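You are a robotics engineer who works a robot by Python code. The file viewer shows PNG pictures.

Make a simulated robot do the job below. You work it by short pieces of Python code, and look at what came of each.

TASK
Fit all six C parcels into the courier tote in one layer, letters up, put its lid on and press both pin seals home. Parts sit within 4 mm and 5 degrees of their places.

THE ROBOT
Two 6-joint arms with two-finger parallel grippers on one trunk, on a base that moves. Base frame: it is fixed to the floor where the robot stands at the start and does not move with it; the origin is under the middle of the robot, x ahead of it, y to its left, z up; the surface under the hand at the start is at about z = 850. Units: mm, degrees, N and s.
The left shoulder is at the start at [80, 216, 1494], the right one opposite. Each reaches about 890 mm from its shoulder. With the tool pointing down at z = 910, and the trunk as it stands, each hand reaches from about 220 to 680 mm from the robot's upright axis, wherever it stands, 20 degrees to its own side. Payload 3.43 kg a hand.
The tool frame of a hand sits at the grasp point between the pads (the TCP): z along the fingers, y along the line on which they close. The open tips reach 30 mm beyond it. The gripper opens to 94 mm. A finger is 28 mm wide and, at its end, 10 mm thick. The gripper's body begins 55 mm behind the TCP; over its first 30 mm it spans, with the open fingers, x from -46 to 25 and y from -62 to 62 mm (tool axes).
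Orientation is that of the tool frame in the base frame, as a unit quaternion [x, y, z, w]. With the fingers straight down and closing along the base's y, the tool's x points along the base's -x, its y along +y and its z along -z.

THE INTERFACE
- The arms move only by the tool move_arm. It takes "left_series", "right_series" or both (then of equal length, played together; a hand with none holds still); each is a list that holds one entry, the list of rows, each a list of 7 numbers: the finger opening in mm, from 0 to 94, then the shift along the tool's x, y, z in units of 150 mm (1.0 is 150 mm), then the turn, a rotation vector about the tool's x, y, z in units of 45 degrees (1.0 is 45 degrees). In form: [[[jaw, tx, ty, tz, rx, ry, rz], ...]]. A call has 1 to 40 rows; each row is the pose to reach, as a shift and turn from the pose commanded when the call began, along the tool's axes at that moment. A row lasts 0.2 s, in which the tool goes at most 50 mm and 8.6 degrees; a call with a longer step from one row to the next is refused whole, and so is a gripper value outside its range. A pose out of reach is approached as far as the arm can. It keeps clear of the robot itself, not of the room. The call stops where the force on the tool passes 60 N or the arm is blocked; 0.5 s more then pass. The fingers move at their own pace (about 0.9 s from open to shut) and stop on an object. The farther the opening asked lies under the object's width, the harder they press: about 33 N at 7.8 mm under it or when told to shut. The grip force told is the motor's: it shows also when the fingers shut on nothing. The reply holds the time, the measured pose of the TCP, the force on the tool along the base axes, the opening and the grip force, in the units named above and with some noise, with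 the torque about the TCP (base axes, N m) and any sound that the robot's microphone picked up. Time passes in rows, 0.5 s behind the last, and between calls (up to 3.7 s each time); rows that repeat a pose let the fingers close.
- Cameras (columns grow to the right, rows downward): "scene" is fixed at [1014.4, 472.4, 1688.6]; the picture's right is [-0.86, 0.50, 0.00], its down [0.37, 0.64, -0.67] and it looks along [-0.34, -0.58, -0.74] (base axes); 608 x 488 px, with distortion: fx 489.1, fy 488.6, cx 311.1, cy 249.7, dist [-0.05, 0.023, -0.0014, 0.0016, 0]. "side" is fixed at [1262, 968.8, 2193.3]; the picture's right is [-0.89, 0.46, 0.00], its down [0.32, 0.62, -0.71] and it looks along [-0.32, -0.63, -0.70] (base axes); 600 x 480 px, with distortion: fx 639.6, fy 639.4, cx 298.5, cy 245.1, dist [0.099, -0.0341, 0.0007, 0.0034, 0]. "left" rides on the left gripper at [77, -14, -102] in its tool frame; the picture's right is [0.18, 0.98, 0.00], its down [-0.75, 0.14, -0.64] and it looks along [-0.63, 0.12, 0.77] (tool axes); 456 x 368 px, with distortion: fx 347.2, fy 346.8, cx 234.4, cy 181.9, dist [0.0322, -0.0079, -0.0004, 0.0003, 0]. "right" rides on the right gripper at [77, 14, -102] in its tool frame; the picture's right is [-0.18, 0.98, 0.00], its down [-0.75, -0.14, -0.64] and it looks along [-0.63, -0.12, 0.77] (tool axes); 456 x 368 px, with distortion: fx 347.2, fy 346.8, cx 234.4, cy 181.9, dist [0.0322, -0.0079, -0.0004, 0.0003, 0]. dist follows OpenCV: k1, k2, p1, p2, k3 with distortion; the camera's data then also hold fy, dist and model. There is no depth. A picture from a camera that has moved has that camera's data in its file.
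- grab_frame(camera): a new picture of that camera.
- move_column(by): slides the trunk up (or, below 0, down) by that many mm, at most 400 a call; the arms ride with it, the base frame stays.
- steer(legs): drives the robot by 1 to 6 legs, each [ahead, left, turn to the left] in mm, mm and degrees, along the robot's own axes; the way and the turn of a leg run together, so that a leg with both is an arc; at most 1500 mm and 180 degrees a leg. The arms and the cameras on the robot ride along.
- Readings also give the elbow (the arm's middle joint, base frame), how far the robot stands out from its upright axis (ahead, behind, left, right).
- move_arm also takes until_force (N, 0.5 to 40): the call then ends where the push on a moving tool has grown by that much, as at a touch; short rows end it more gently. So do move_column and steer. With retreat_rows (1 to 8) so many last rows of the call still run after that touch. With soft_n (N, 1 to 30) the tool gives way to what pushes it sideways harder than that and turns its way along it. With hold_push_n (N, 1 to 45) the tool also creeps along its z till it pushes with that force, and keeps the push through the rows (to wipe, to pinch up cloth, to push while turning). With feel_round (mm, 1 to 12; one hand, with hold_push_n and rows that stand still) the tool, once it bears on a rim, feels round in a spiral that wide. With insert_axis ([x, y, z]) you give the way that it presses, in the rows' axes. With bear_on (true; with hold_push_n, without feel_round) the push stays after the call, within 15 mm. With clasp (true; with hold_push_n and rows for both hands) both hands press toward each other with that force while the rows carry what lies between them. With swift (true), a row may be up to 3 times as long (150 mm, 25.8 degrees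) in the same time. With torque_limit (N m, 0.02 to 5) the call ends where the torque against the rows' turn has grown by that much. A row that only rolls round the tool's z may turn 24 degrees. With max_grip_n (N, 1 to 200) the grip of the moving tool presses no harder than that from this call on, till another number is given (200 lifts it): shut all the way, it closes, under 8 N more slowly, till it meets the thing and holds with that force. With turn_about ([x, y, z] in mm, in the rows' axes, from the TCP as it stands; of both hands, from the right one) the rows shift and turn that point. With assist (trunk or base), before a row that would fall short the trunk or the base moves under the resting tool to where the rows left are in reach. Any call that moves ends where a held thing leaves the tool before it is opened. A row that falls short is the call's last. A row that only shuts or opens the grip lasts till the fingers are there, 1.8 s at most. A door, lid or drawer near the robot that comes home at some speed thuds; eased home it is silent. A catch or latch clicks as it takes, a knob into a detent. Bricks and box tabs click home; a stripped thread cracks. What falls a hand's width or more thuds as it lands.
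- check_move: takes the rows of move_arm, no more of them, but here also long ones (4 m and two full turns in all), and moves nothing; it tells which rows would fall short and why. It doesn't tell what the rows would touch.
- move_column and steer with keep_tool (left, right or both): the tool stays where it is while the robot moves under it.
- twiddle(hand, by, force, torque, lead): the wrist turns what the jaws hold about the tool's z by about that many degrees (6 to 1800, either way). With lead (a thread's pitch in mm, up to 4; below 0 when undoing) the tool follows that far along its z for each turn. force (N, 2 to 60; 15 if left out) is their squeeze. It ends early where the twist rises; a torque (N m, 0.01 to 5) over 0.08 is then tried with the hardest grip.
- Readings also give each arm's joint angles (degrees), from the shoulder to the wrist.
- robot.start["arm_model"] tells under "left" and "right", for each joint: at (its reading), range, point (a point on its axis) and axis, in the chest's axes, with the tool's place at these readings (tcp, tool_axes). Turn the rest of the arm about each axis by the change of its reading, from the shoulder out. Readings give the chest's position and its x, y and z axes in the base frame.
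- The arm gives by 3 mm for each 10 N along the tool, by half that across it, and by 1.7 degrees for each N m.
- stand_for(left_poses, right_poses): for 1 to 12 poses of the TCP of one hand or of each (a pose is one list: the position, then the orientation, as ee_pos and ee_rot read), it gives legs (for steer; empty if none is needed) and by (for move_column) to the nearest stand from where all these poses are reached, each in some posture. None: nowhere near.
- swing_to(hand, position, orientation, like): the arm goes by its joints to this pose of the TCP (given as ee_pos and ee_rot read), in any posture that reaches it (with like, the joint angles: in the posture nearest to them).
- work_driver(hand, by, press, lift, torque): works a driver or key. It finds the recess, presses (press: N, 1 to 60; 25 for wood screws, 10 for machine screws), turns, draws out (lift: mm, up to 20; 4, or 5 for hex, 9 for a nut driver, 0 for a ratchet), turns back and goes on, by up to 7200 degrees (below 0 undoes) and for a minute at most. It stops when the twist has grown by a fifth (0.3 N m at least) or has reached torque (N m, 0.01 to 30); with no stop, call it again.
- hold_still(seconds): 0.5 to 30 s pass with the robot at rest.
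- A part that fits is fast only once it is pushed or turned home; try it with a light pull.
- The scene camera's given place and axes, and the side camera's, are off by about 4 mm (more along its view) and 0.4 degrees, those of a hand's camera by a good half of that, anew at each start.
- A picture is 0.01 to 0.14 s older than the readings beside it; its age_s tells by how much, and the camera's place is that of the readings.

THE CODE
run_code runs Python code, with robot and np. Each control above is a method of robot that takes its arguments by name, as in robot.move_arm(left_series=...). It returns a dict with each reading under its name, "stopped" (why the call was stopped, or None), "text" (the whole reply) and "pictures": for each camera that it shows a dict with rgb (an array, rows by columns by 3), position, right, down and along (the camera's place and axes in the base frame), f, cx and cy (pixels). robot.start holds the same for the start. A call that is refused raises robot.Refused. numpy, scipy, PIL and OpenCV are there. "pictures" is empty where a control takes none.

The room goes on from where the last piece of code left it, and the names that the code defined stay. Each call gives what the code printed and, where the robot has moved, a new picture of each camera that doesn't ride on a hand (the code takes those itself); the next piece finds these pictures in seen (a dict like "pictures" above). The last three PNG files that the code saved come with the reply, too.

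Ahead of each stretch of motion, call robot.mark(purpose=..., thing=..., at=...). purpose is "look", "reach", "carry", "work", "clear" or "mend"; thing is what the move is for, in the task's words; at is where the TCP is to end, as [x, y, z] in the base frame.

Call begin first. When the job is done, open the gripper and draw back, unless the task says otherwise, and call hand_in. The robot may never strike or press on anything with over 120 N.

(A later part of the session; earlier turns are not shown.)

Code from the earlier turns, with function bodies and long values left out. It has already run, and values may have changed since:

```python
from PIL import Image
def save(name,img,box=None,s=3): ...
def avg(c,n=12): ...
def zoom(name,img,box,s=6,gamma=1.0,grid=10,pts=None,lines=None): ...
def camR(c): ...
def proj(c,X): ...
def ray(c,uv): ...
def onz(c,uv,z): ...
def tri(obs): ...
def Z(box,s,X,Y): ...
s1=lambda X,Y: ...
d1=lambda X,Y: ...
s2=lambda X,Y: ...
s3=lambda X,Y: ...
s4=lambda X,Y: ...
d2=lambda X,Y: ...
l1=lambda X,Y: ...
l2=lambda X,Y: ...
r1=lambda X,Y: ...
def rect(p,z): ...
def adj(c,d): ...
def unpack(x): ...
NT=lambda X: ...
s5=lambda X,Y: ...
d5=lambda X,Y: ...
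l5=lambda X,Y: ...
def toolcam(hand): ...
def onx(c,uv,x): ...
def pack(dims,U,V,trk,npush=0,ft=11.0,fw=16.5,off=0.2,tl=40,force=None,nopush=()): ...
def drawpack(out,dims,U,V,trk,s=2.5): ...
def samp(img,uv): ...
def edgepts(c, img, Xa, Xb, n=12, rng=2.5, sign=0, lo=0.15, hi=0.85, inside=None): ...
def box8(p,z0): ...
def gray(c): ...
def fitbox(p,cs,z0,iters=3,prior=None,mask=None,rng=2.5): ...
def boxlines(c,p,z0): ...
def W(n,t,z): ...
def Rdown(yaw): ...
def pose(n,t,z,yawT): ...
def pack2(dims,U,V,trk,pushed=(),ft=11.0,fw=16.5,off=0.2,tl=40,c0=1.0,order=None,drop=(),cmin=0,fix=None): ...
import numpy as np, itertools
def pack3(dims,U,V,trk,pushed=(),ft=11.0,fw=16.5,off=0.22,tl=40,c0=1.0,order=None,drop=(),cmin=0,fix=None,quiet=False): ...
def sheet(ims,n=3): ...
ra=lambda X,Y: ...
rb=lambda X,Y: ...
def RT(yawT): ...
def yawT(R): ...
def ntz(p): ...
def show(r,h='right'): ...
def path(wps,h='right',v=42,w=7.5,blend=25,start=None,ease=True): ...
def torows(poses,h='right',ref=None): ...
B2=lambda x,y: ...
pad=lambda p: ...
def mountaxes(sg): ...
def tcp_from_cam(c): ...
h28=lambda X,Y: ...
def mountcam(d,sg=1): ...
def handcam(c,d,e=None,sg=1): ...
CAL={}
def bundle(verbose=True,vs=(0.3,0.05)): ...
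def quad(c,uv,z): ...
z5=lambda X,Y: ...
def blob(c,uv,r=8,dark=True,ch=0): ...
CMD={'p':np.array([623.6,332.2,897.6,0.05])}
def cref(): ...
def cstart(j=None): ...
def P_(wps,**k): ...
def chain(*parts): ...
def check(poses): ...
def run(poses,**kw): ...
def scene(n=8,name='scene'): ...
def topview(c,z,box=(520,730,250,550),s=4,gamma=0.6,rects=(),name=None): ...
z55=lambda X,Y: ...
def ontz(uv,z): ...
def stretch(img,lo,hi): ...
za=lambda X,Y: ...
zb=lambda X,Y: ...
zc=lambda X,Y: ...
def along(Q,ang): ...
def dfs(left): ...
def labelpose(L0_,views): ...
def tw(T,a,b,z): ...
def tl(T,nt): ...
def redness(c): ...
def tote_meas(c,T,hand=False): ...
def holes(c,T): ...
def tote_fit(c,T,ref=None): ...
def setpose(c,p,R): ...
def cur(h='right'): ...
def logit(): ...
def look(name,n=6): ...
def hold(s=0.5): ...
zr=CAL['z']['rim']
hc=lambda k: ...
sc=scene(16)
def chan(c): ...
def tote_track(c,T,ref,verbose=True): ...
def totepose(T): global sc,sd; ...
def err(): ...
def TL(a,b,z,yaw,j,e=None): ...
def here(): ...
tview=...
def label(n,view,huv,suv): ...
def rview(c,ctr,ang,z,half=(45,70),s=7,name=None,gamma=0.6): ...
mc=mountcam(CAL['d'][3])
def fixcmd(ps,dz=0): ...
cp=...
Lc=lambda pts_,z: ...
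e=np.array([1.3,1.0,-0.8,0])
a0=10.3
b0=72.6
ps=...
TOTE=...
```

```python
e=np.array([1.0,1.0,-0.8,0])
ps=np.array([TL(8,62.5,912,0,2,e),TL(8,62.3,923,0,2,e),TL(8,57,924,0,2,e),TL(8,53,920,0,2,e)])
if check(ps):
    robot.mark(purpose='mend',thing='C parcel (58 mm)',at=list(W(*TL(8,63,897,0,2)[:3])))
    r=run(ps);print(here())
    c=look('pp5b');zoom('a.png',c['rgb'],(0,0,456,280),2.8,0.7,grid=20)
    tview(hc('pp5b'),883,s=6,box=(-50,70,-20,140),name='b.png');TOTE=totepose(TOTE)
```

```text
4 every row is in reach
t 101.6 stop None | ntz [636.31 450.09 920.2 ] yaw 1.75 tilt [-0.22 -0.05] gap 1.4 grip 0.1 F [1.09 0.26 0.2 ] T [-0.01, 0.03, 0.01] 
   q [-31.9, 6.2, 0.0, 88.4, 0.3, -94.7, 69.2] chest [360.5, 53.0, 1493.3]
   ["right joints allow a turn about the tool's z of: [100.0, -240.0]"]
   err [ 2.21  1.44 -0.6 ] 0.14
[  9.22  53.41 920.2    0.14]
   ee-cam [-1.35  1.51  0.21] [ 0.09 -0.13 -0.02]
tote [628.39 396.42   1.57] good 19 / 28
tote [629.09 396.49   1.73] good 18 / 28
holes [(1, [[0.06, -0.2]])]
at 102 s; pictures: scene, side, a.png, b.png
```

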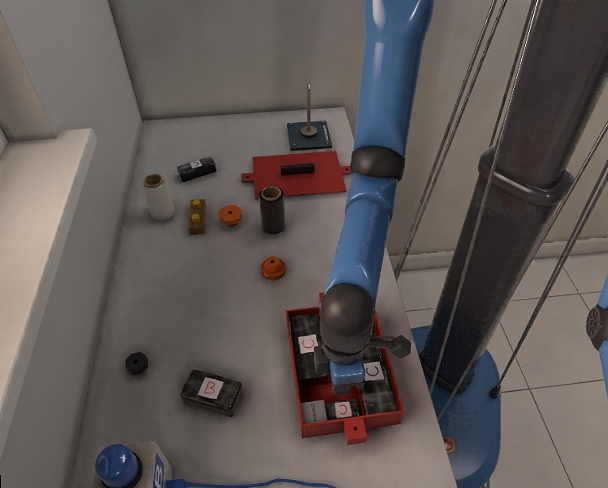

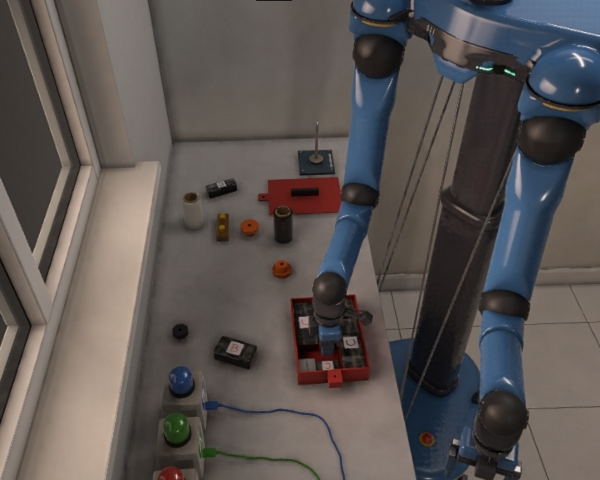

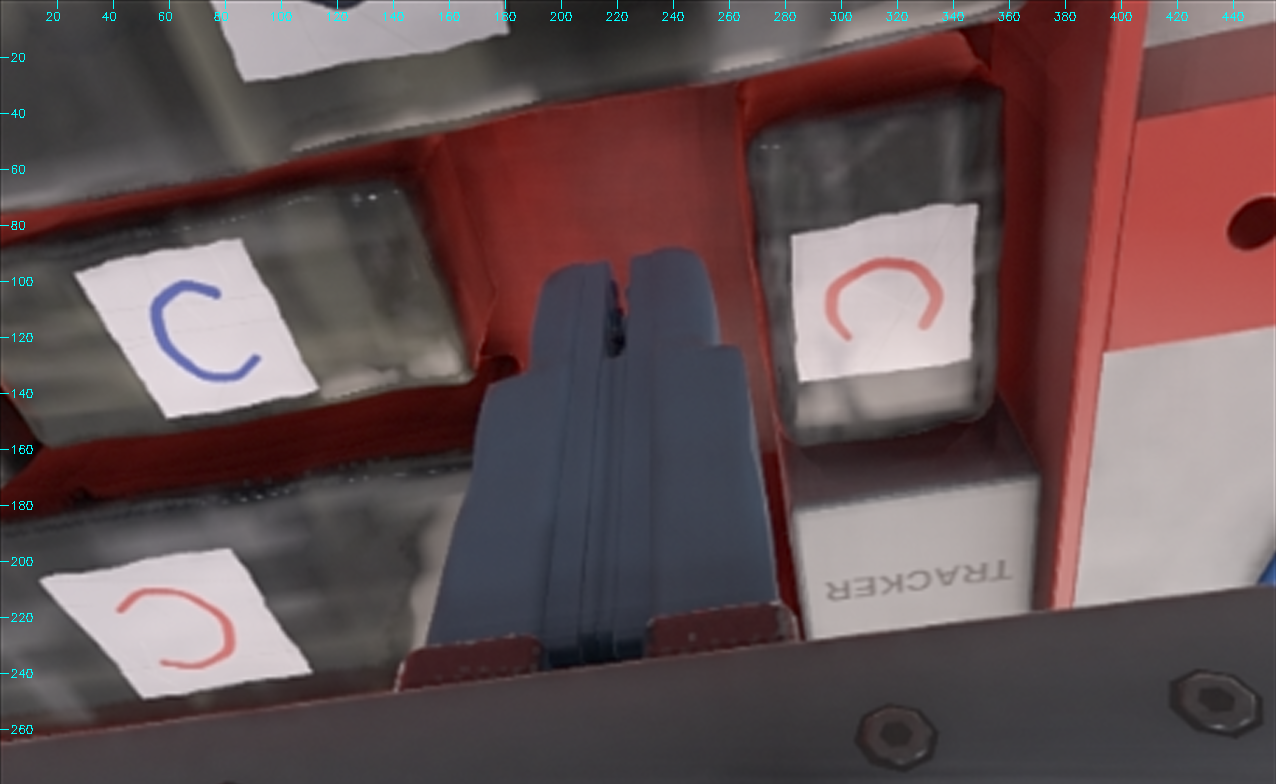

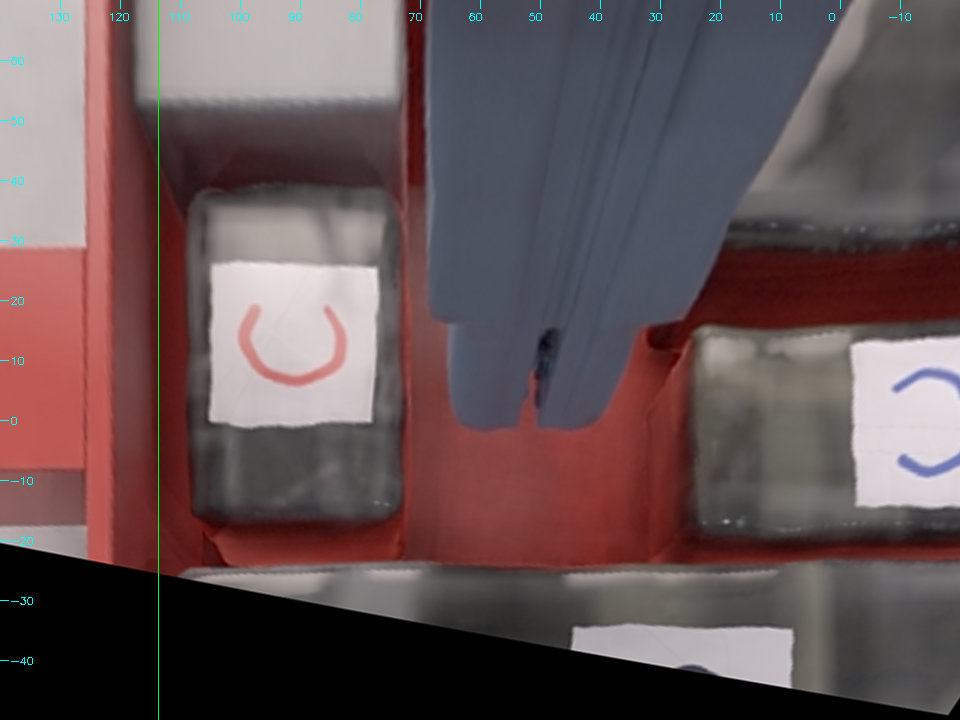

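```python
g=CMD['p'].copy()
ps=chain(('p',[(g[0],g[1],980,g[3],2),(850,110,990,12,50),(878,-253,980,22,60)],dict(blend=[25,90])))
if check(ps):
    robot.mark(purpose='reach',thing='C parcel (98 by 38 mm)',at=list(W(878,-253,978)))
    r=run(ps)
    c=look('p6');zoom('a.png',c['rgb'],(0,0,456,280),2.8,0.7,grid=20)
    TOTE=totepose(TOTE);tview(sc,885,name='b.png')
```

```text
21 every row is in reach
t 106.2 stop None | ntz [ 877.06 -252.63  976.8 ] yaw 21.95 tilt [-0.19  0.17] gap 58.8 grip 0.1 F [-0.19 -0.3   1.1 ] T [-0.02, 0.0, 0.0] 
   q [80.6, 23.2, 0.0, 74.9, -0.1, -98.3, -63.5] chest [361.4, 50.9, 1494.8]
   ["right joints allow a turn about the tool's z of: [230.0, -100.0]"]
   err [-0.94  0.37 -3.2 ] -0.05
   ee-cam [-0.56  0.36  0.08] [-0.04 -0.09  0.01]
tote [628.44 396.37   1.64] good 24 / 28
tote [628.97 396.38   1.68] good 26 / 28
holes [(-1, [[0.34, -0.41]]), (1, [[0.11, -0.13]])]
at 106 s; pictures: scene, side, a.png, b.png
```

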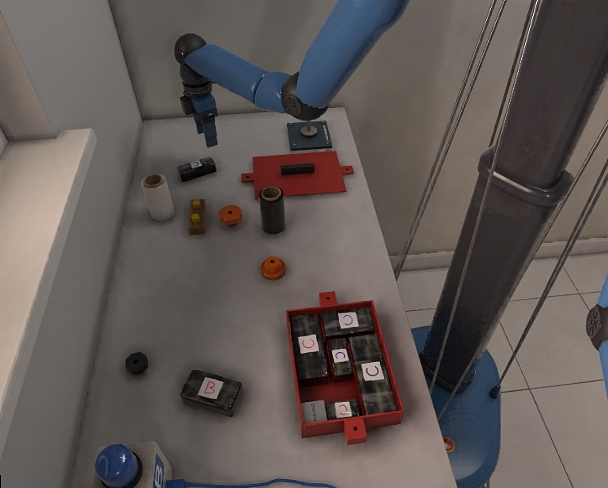

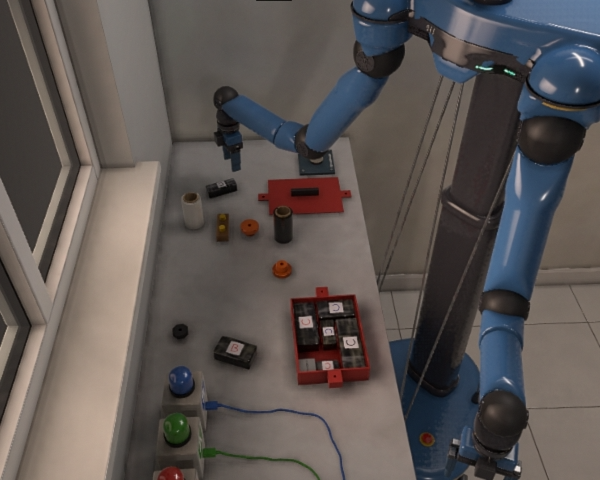

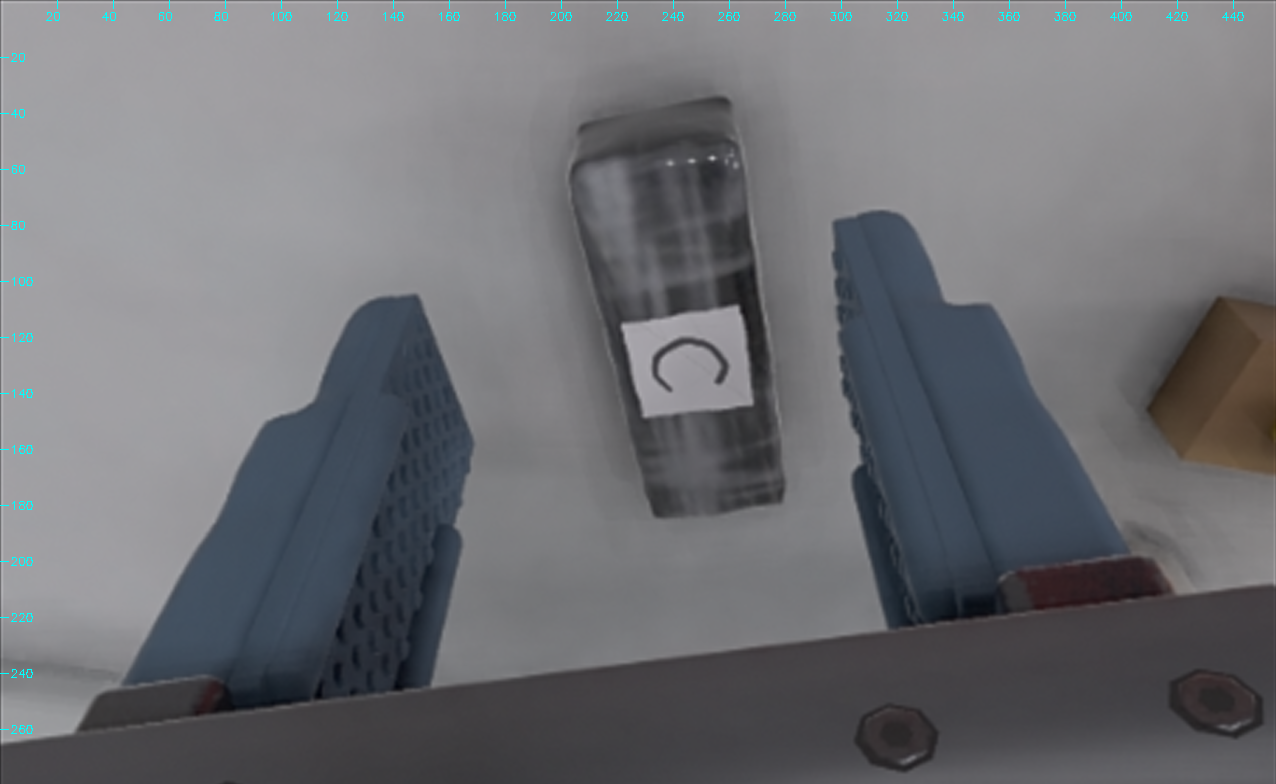

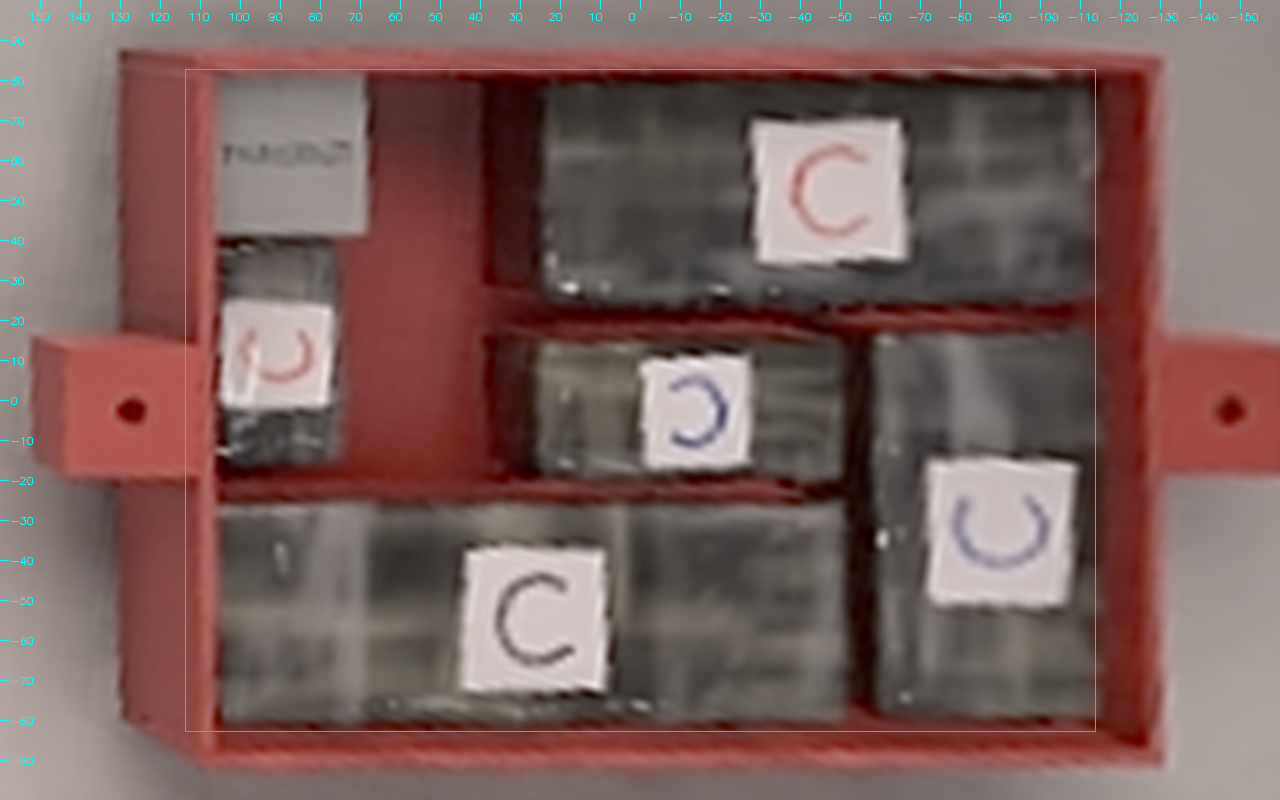

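```python
L6=label('6','p6',[h28(621,324),h28(738,305),h28(753,404),h28(644,417)],[s3(623,134),s3(651,186),s3(561,213),s3(537,152)])
print(ntz(L6.mean(0)));zl=L6[:,2].mean()
a=rview(hc('p6'),(920,-236),22,zl-1.5,half=(35,65),s=7);b=rview(CAL['C']['S'],(920,-236),22,zl-1.5,half=(35,65),s=7)
Image.fromarray(np.hstack([a,b])).save('a.png')
print('near bottom',tl(np.array([920,-236,22]),NT(onz(hc('p6'),[h28(585,122),h28(655,108),h28(722,96)],851.5))))
print('S bottom',tl(np.array([920,-236,22]),NT(onz(CAL['C']['S'],[s3(471,334),s3(777,238)],851.5))))
```

```text
[ 910.79 -251.07  881.62] [array([-0.1,  0.2]), array([0.1, 0. ])]
[ 901.62 -226.15  880.51] [array([-0.1,  0.4]), array([0.1, 0. ])]
[ 927.11 -215.97  880.48] [array([-0.4,  1. ]), array([0.2, 0.1])]
[ 934.53 -241.58  883.6 ] [array([-0.7,  1.6]), array([0.4, 0.2])]
[ 918.51 -233.7   881.55]
near bottom [[-49.66 -12.11]
 [-49.76   4.  ]
 [-49.53  19.1 ]]
S bottom [[ 49.21  19.26]
 [-46.83  20.42]]
at 106 s; pictures: a.png
```

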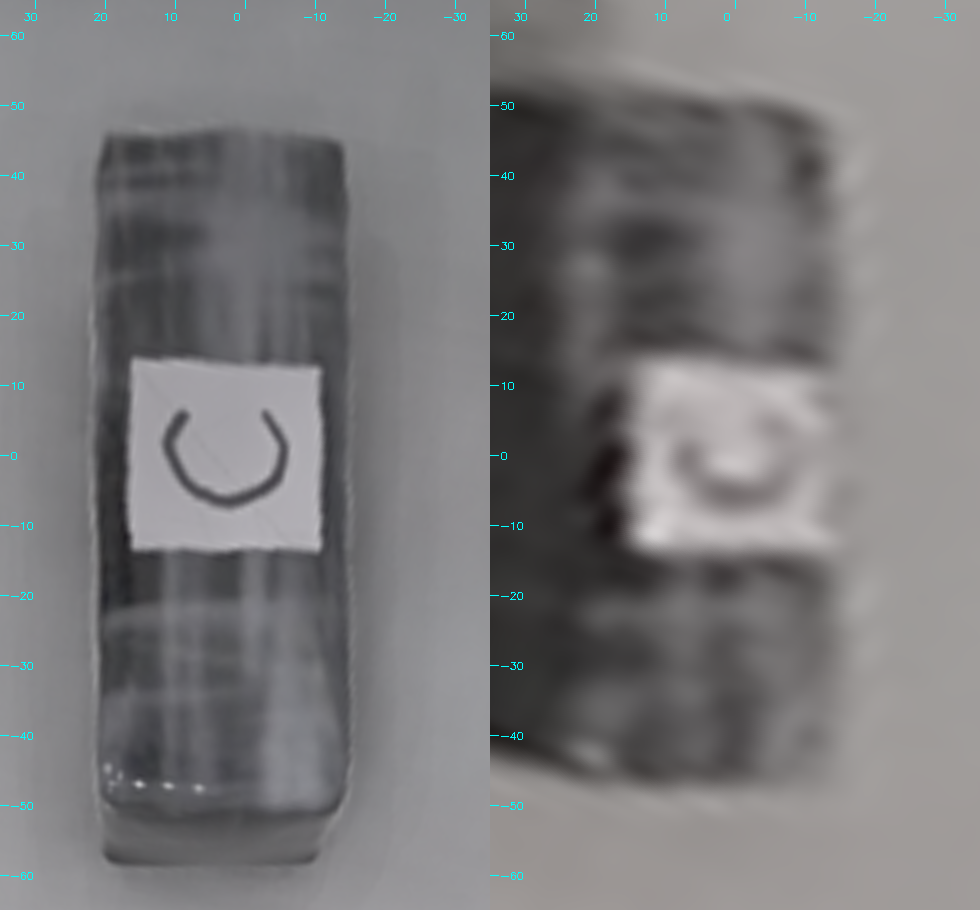

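```python
g=(897.4-0.3,-241.9-0.5,901.7+2.5,22)
ps=chain(('p',[(g[0],g[1],944,g[3],56),(*g,56)],dict(blend=20,v=32)),('r',[[*g,20]]))
if check(ps):
    robot.mark(purpose='reach',thing='C parcel (98 by 38 mm)',at=list(W(897.4,-241.9,901.7)))
    r=run(ps,max_grip_n=30)
    c=look('p6g');zoom('a.png',c['rgb'],(0,0,456,280),2.8,0.7,grid=20)
```

```text
5 every row is in reach
t 108.2 stop None | ntz [ 897.29 -240.05  901.6 ] yaw 21.84 tilt [-0.15  0.06] gap 38.1 grip 33.2 F [0.09 0.04 0.7 ] T [0.02, -0.01, -0.03] 
   q [78.1, 26.1, 0.0, 56.4, 0.0, -82.6, -60.9] chest [361.2, 51.1, 1494.8]
   ["right joints allow a turn about the tool's z of: [230.0, -110.0]"]
   err [ 0.19  2.35 -2.6 ] -0.16
   ee-cam [ 0.58 -0.24 -0.76] [-0.01  0.09 -0.08]
at 108 s; pictures: scene, side, a.png
```

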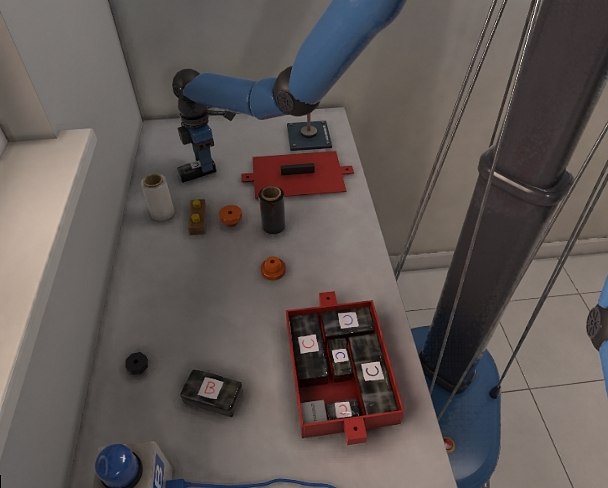

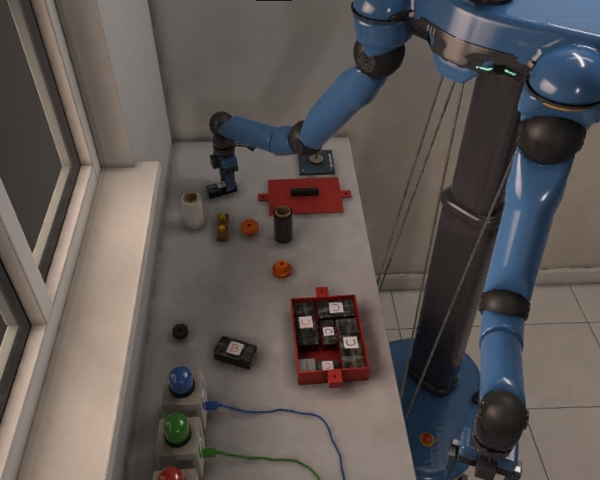

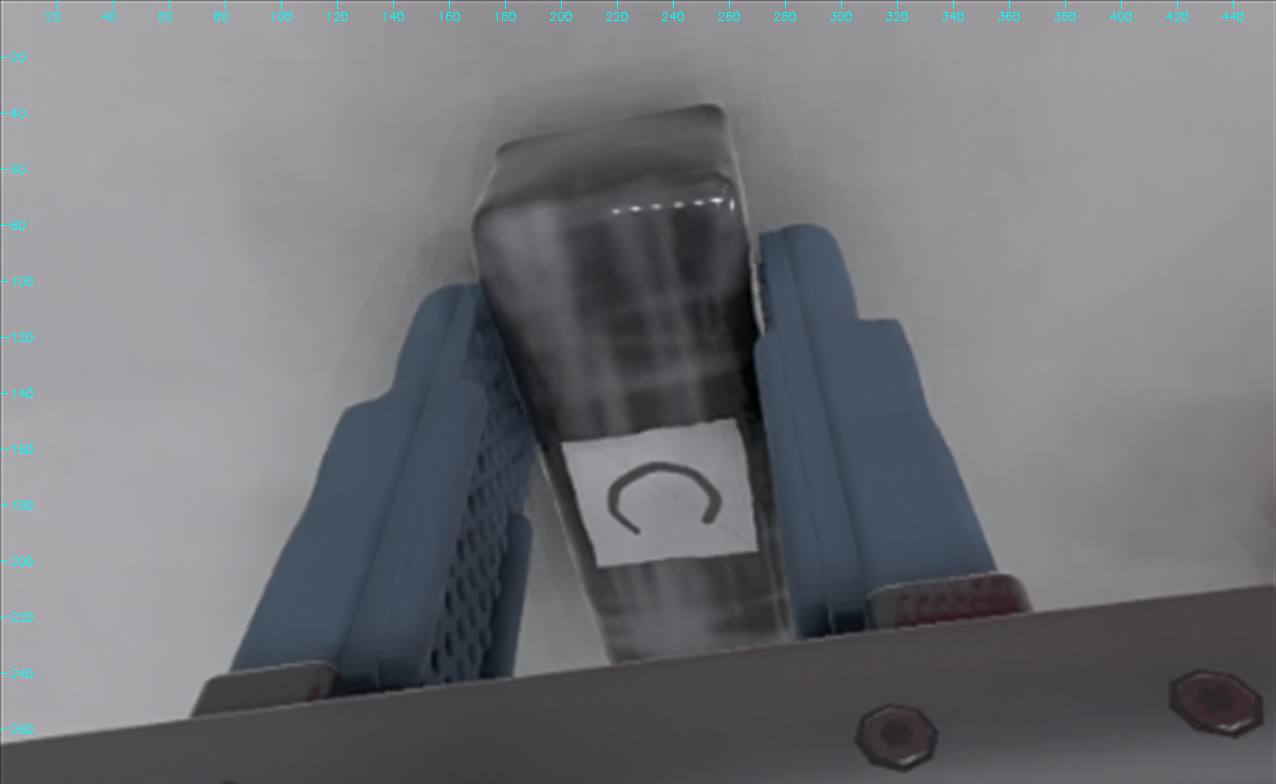

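```python
print('near end',onz(mc,[h28(505,143),h28(712,103)],50.1)[:,:2])
print('label',labelpose(L6,[(hc('p6g'),np.array([h28(561,443),h28(735,418),h28(758,550),h28(598,568)]))]))
g=CMD['p'].copy();e=np.array([0.6,1.3,0,0])
h=TL(8,49.5,957,0,20,e)
ps=chain(('p',[(g[0]-3,g[1]+2,985,g[3],20),(830,100,985,8,20),(h[0],h[1],978,h[3],20),tuple(h)],dict(blend=[35,90,12])))
if check(ps):
    robot.mark(purpose='carry',thing='C parcel (98 by 38 mm)',at=list(W(h[0],h[1],917)))
    r=run(ps);print(here())
    c=look('h6');zoom('a.png',c['rgb'],(0,0,456,280),2.8,0.7,grid=20)
    cp=hc('h6');sc=scene();zoom('b.png',sc['rgb'],(280,320,410,450),7,0.6)
```

```text
near end [[ 25.91 -16.02]
 [ 26.01  15.93]]
label (array([ 919.06, -231.74,  881.48,  359.82]), np.float64(0.5438779522788355))
21 every row is in reach
t 112.9 stop None | ntz [634.28 445.8  955.7 ] yaw 1.64 tilt [-0.36  0.04] gap 38.1 grip 33.1 F [ 0.06 -0.63 -0.5 ] T [0.0, 0.01, 0.0] 
   q [-31.9, 5.8, 0.0, 95.2, 0.3, -101.1, 69.2] chest [361.3, 50.4, 1494.8]
   ["right joints allow a turn about the tool's z of: [100.0, -240.0]"]
   err [-0.29  1.01 -1.3 ] -0.01
[  7.1   49.24 955.7   -0.01]
   ee-cam [1.46 1.19 0.86] [-0.    0.18  0.15]
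at 113 s; pictures: scene, side, a.png, b.png
```

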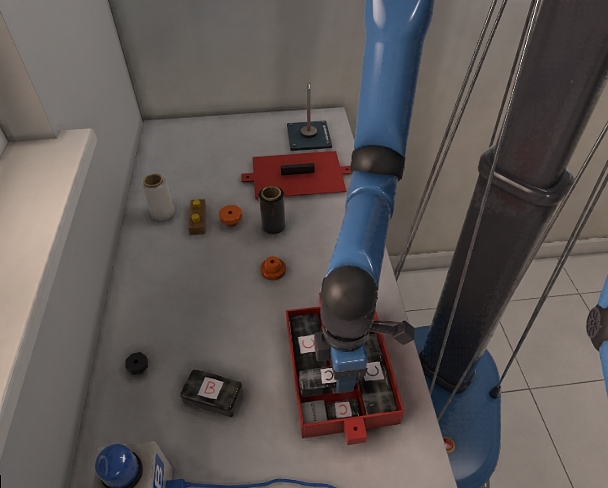

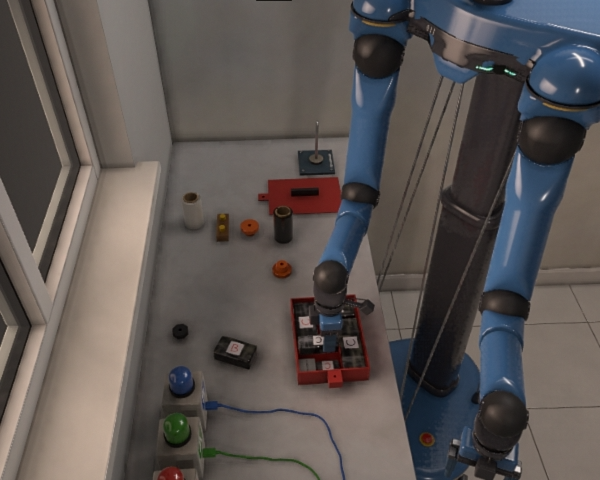

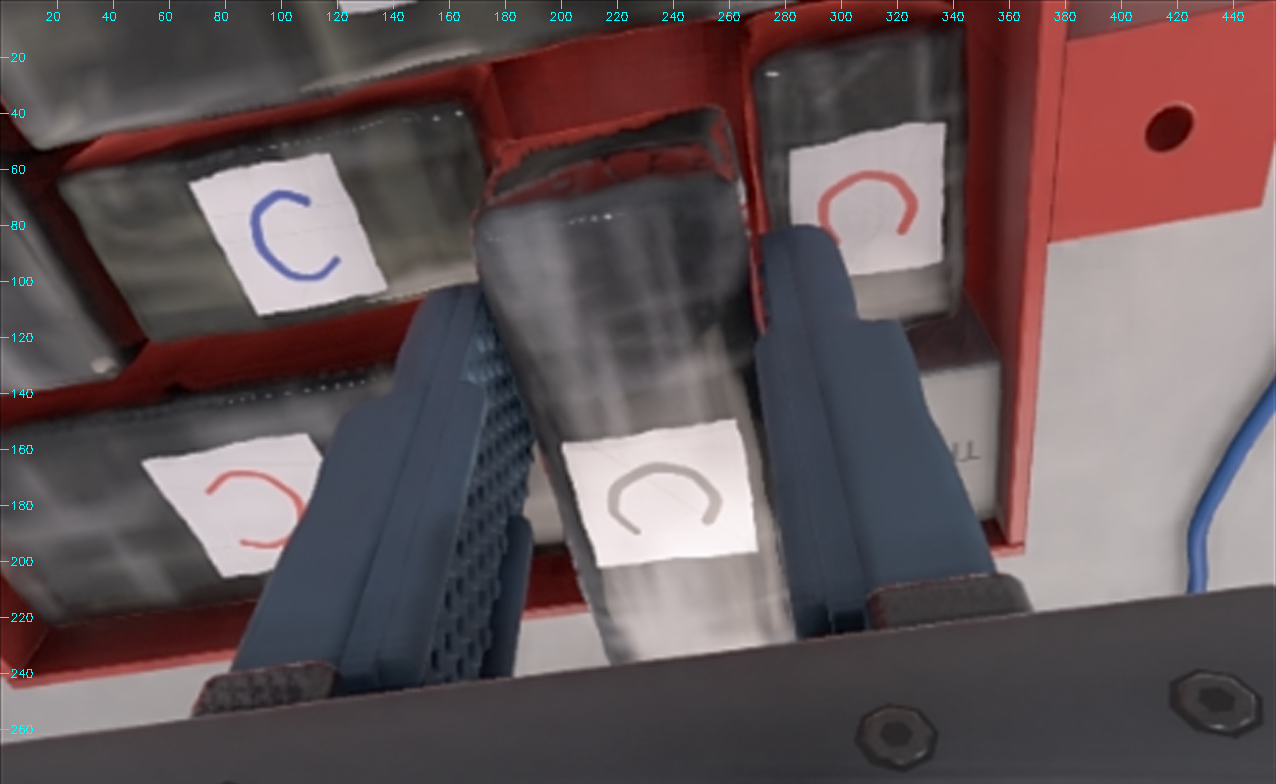

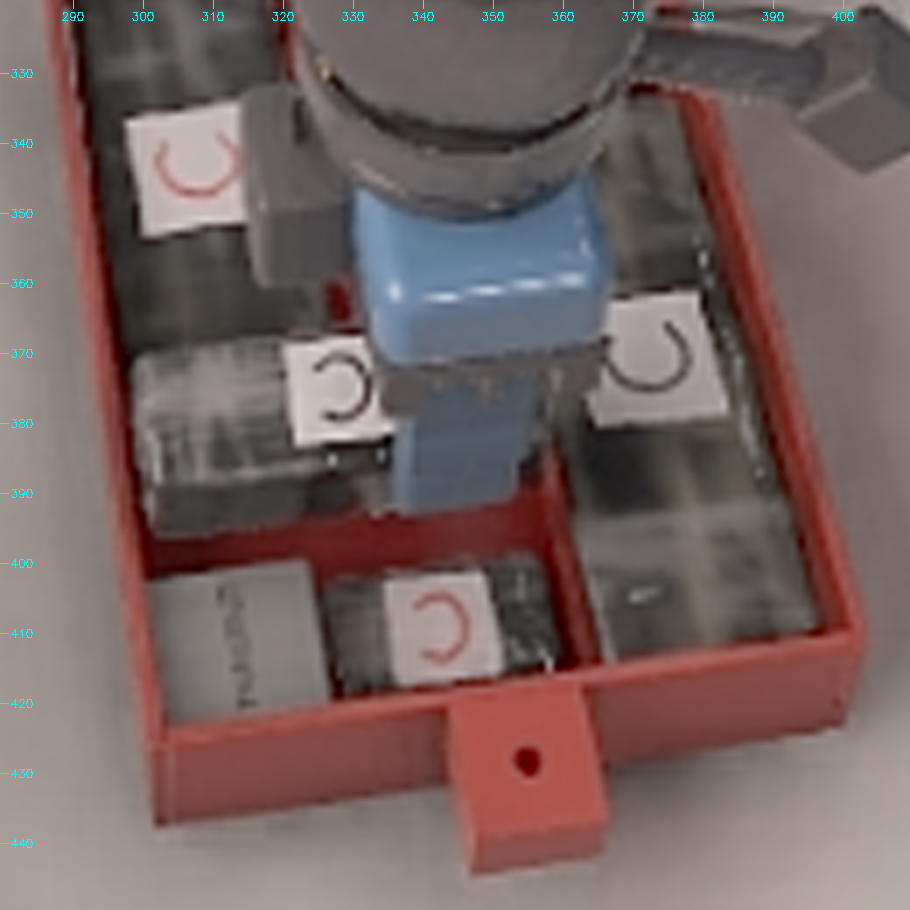

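```python
print('P1 edge',Lc([(480,65),(700,14)],884.5),'P4 end',Lc([(472,110),(487,170)],883),'P5 side',Lc([(753,80),(765,200)],881))
print('corners',Lc([(1008,545),(20,675)],zr),'holeB',tl(TOTE,NT(onz(cp,blob(cp,h28(1168,128),14)[0],zr))))
z7=lambda X,Y:Z((280,320),7,X,Y)
print('S: P6 far bottom',tl(TOTE,NT(onz(sc,[z7(153,537),z7(370,517)],905.6))),'far top',tl(TOTE,NT(onz(sc,[z7(131,370),z7(145,470)],932))))
print('hand: P6 sides',Lc([(478,240),(535,445),(608,655),(747,215),(757,330)],933),'near bottom',Lc([(505,143),(712,103)],905.6))
```

```text
P1 edge [[-25.35  28.17]
 [-26.38  65.17]] P4 end [[-18.29  24.33]
 [ -7.89  23.83]] P5 side [[-13.86  72.5 ]
 [  7.36  72.25]]
corners [[  82.26  113.53]
 [  82.4  -114.97]] holeB [[ -1.35 133.41]]
S: P6 far bottom [[79.38 67.23]
 [26.2  69.53]] far top [[80.28 35.84]
 [80.34 62.56]]
hand: P6 sides [[-15.91  31.97]
 [ 18.17  30.66]
 [ 67.91  31.52]
 [-12.89  67.76]
 [  4.26  67.11]] near bottom [[-18.99  33.21]
 [-19.11  65.17]]
at 113 s; pictures: none, as the robot has not moved
```

```python
e=err();e[3]=0
ps=np.array([TL(6.6,49.1,z,0,20,e) for z in (950,941,932,924,919,916)])
if check(ps):
    r=run(ps,until_force=2.5);print(here())
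    if r['stopped']: fixcmd(ps,-e[2])
    c=look('s6');zoom('a.png',c['rgb'],(0,0,456,280),2.8,0.7,grid=20)
    sc=scene();zoom('b.png',sc['rgb'],(280,320,410,450),7,0.6)
```

```text
6 every row is in reach
t 114.8 stop None | ntz [635.02 446.34 918.8 ] yaw 1.64 tilt [-0.36  0.04] gap 38.1 grip 33.3 F [1.67 0.19 0.3 ] T [0.0, 0.03, -0.02] 
   q [-31.8, 5.6, 0.0, 88.6, 0.2, -94.3, 69.1] chest [361.3, 51.0, 1494.8]
   ["right joints allow a turn about the tool's z of: [100.0, -240.0]"]
   err [0.95 1.71 1.5 ] -0.01
[  7.86  49.76 918.8   -0.01]
   ee-cam [ 0.13  0.63 -0.06] [-0.07  0.16  0.08]
at 115 s; pictures: scene, side, a.png, b.png
```

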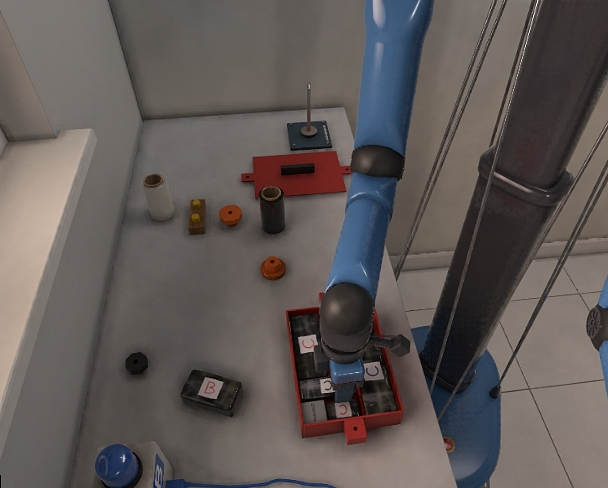

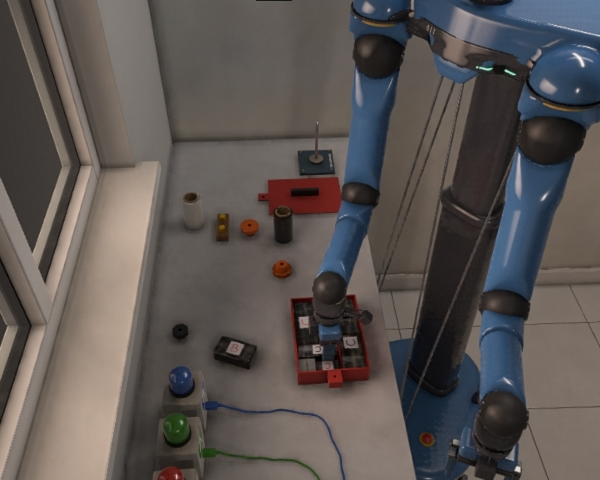

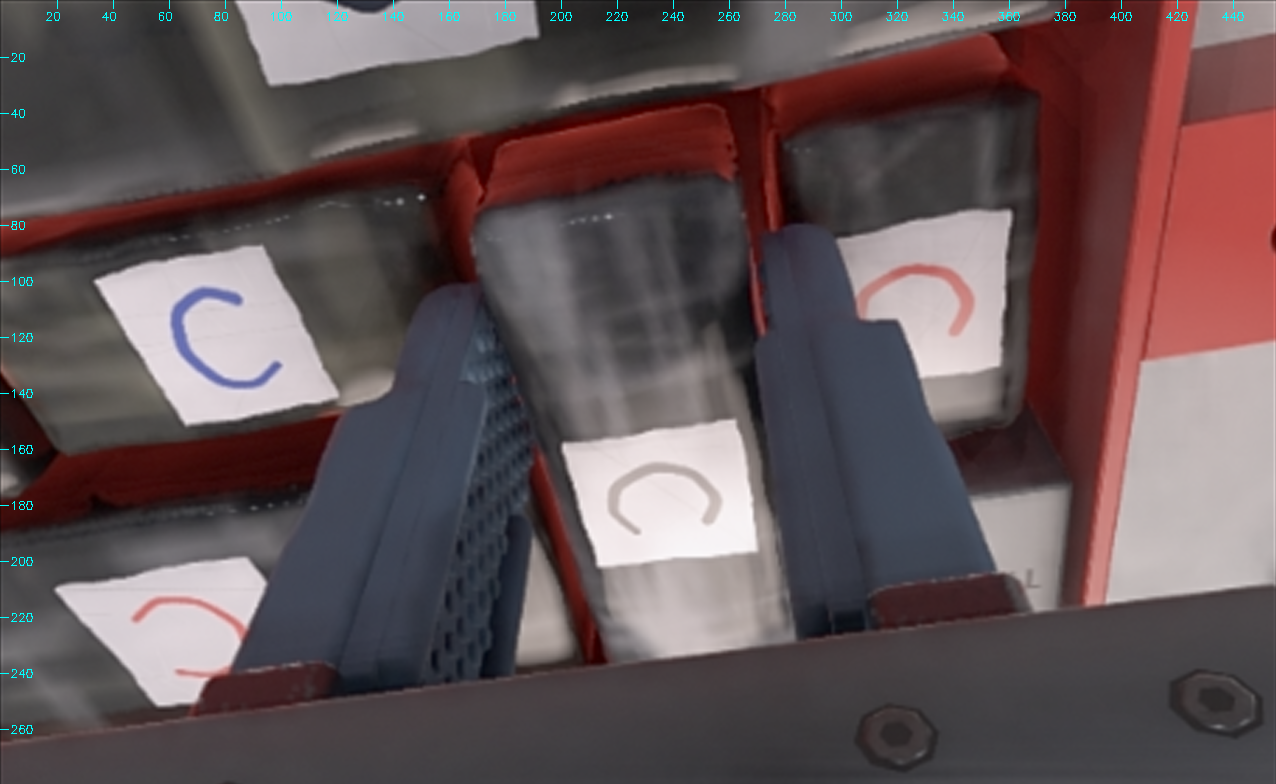

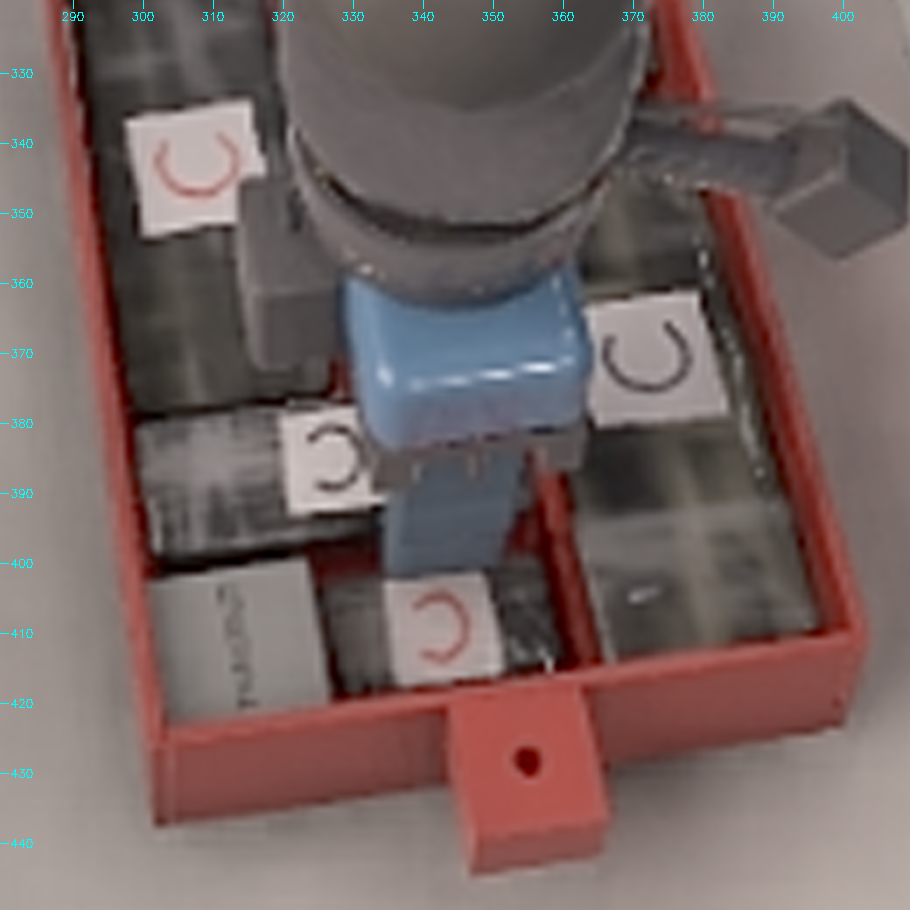

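```python
g=CMD['p'].copy();g[2]-=2.2;g[0]-=0.5
ps=chain(('r',[[*g,20],[*g,44],[*g,44],[*g,44]]),('p',[(g[0],g[1],1005,g[3],44),(790,200,1015,0,44),(790,-60,1015,0,44),(640,-196,1005,0,44)],dict(blend=[25,110,110])))
if check(ps):
    robot.mark(purpose='reach',thing='lid',at=list(W(640,-196,1003)))
    r=run(ps)
    c=look('lid');zoom('a.png',c['rgb'],(0,0,456,280),2.8,0.7,grid=20)
    TOTE=totepose(TOTE);tview(sc,886,name='b.png')
```

```text
25 every row is in reach
t 120.6 stop None | ntz [ 640.26 -196.12 1004.  ] yaw -0.11 tilt [-0.05  0.22] gap 44.1 grip 0.0 F [-0.22  0.01  0.4 ] T [0.02, 0.02, 0.0] 
   q [102.9, -6.7, 0.0, 117.8, 0.1, -111.3, -63.7] chest [361.1, 50.9, 1494.8]
   ["right joints allow a turn about the tool's z of: [230.0, -100.0]"]
   err [ 0.26 -0.12 -1.  ] -0.11
   ee-cam [ 1.3   1.21 -0.38] [-0.04  0.09 -0.07]
tote [628.46 396.37   1.64] good 23 / 28
tote [628.95 396.39   1.67] good 26 / 28
holes [(-1, [[0.3, -0.41]]), (1, [[0.09, -0.14]])]
at 121 s; pictures: scene, side, a.png, b.png
```

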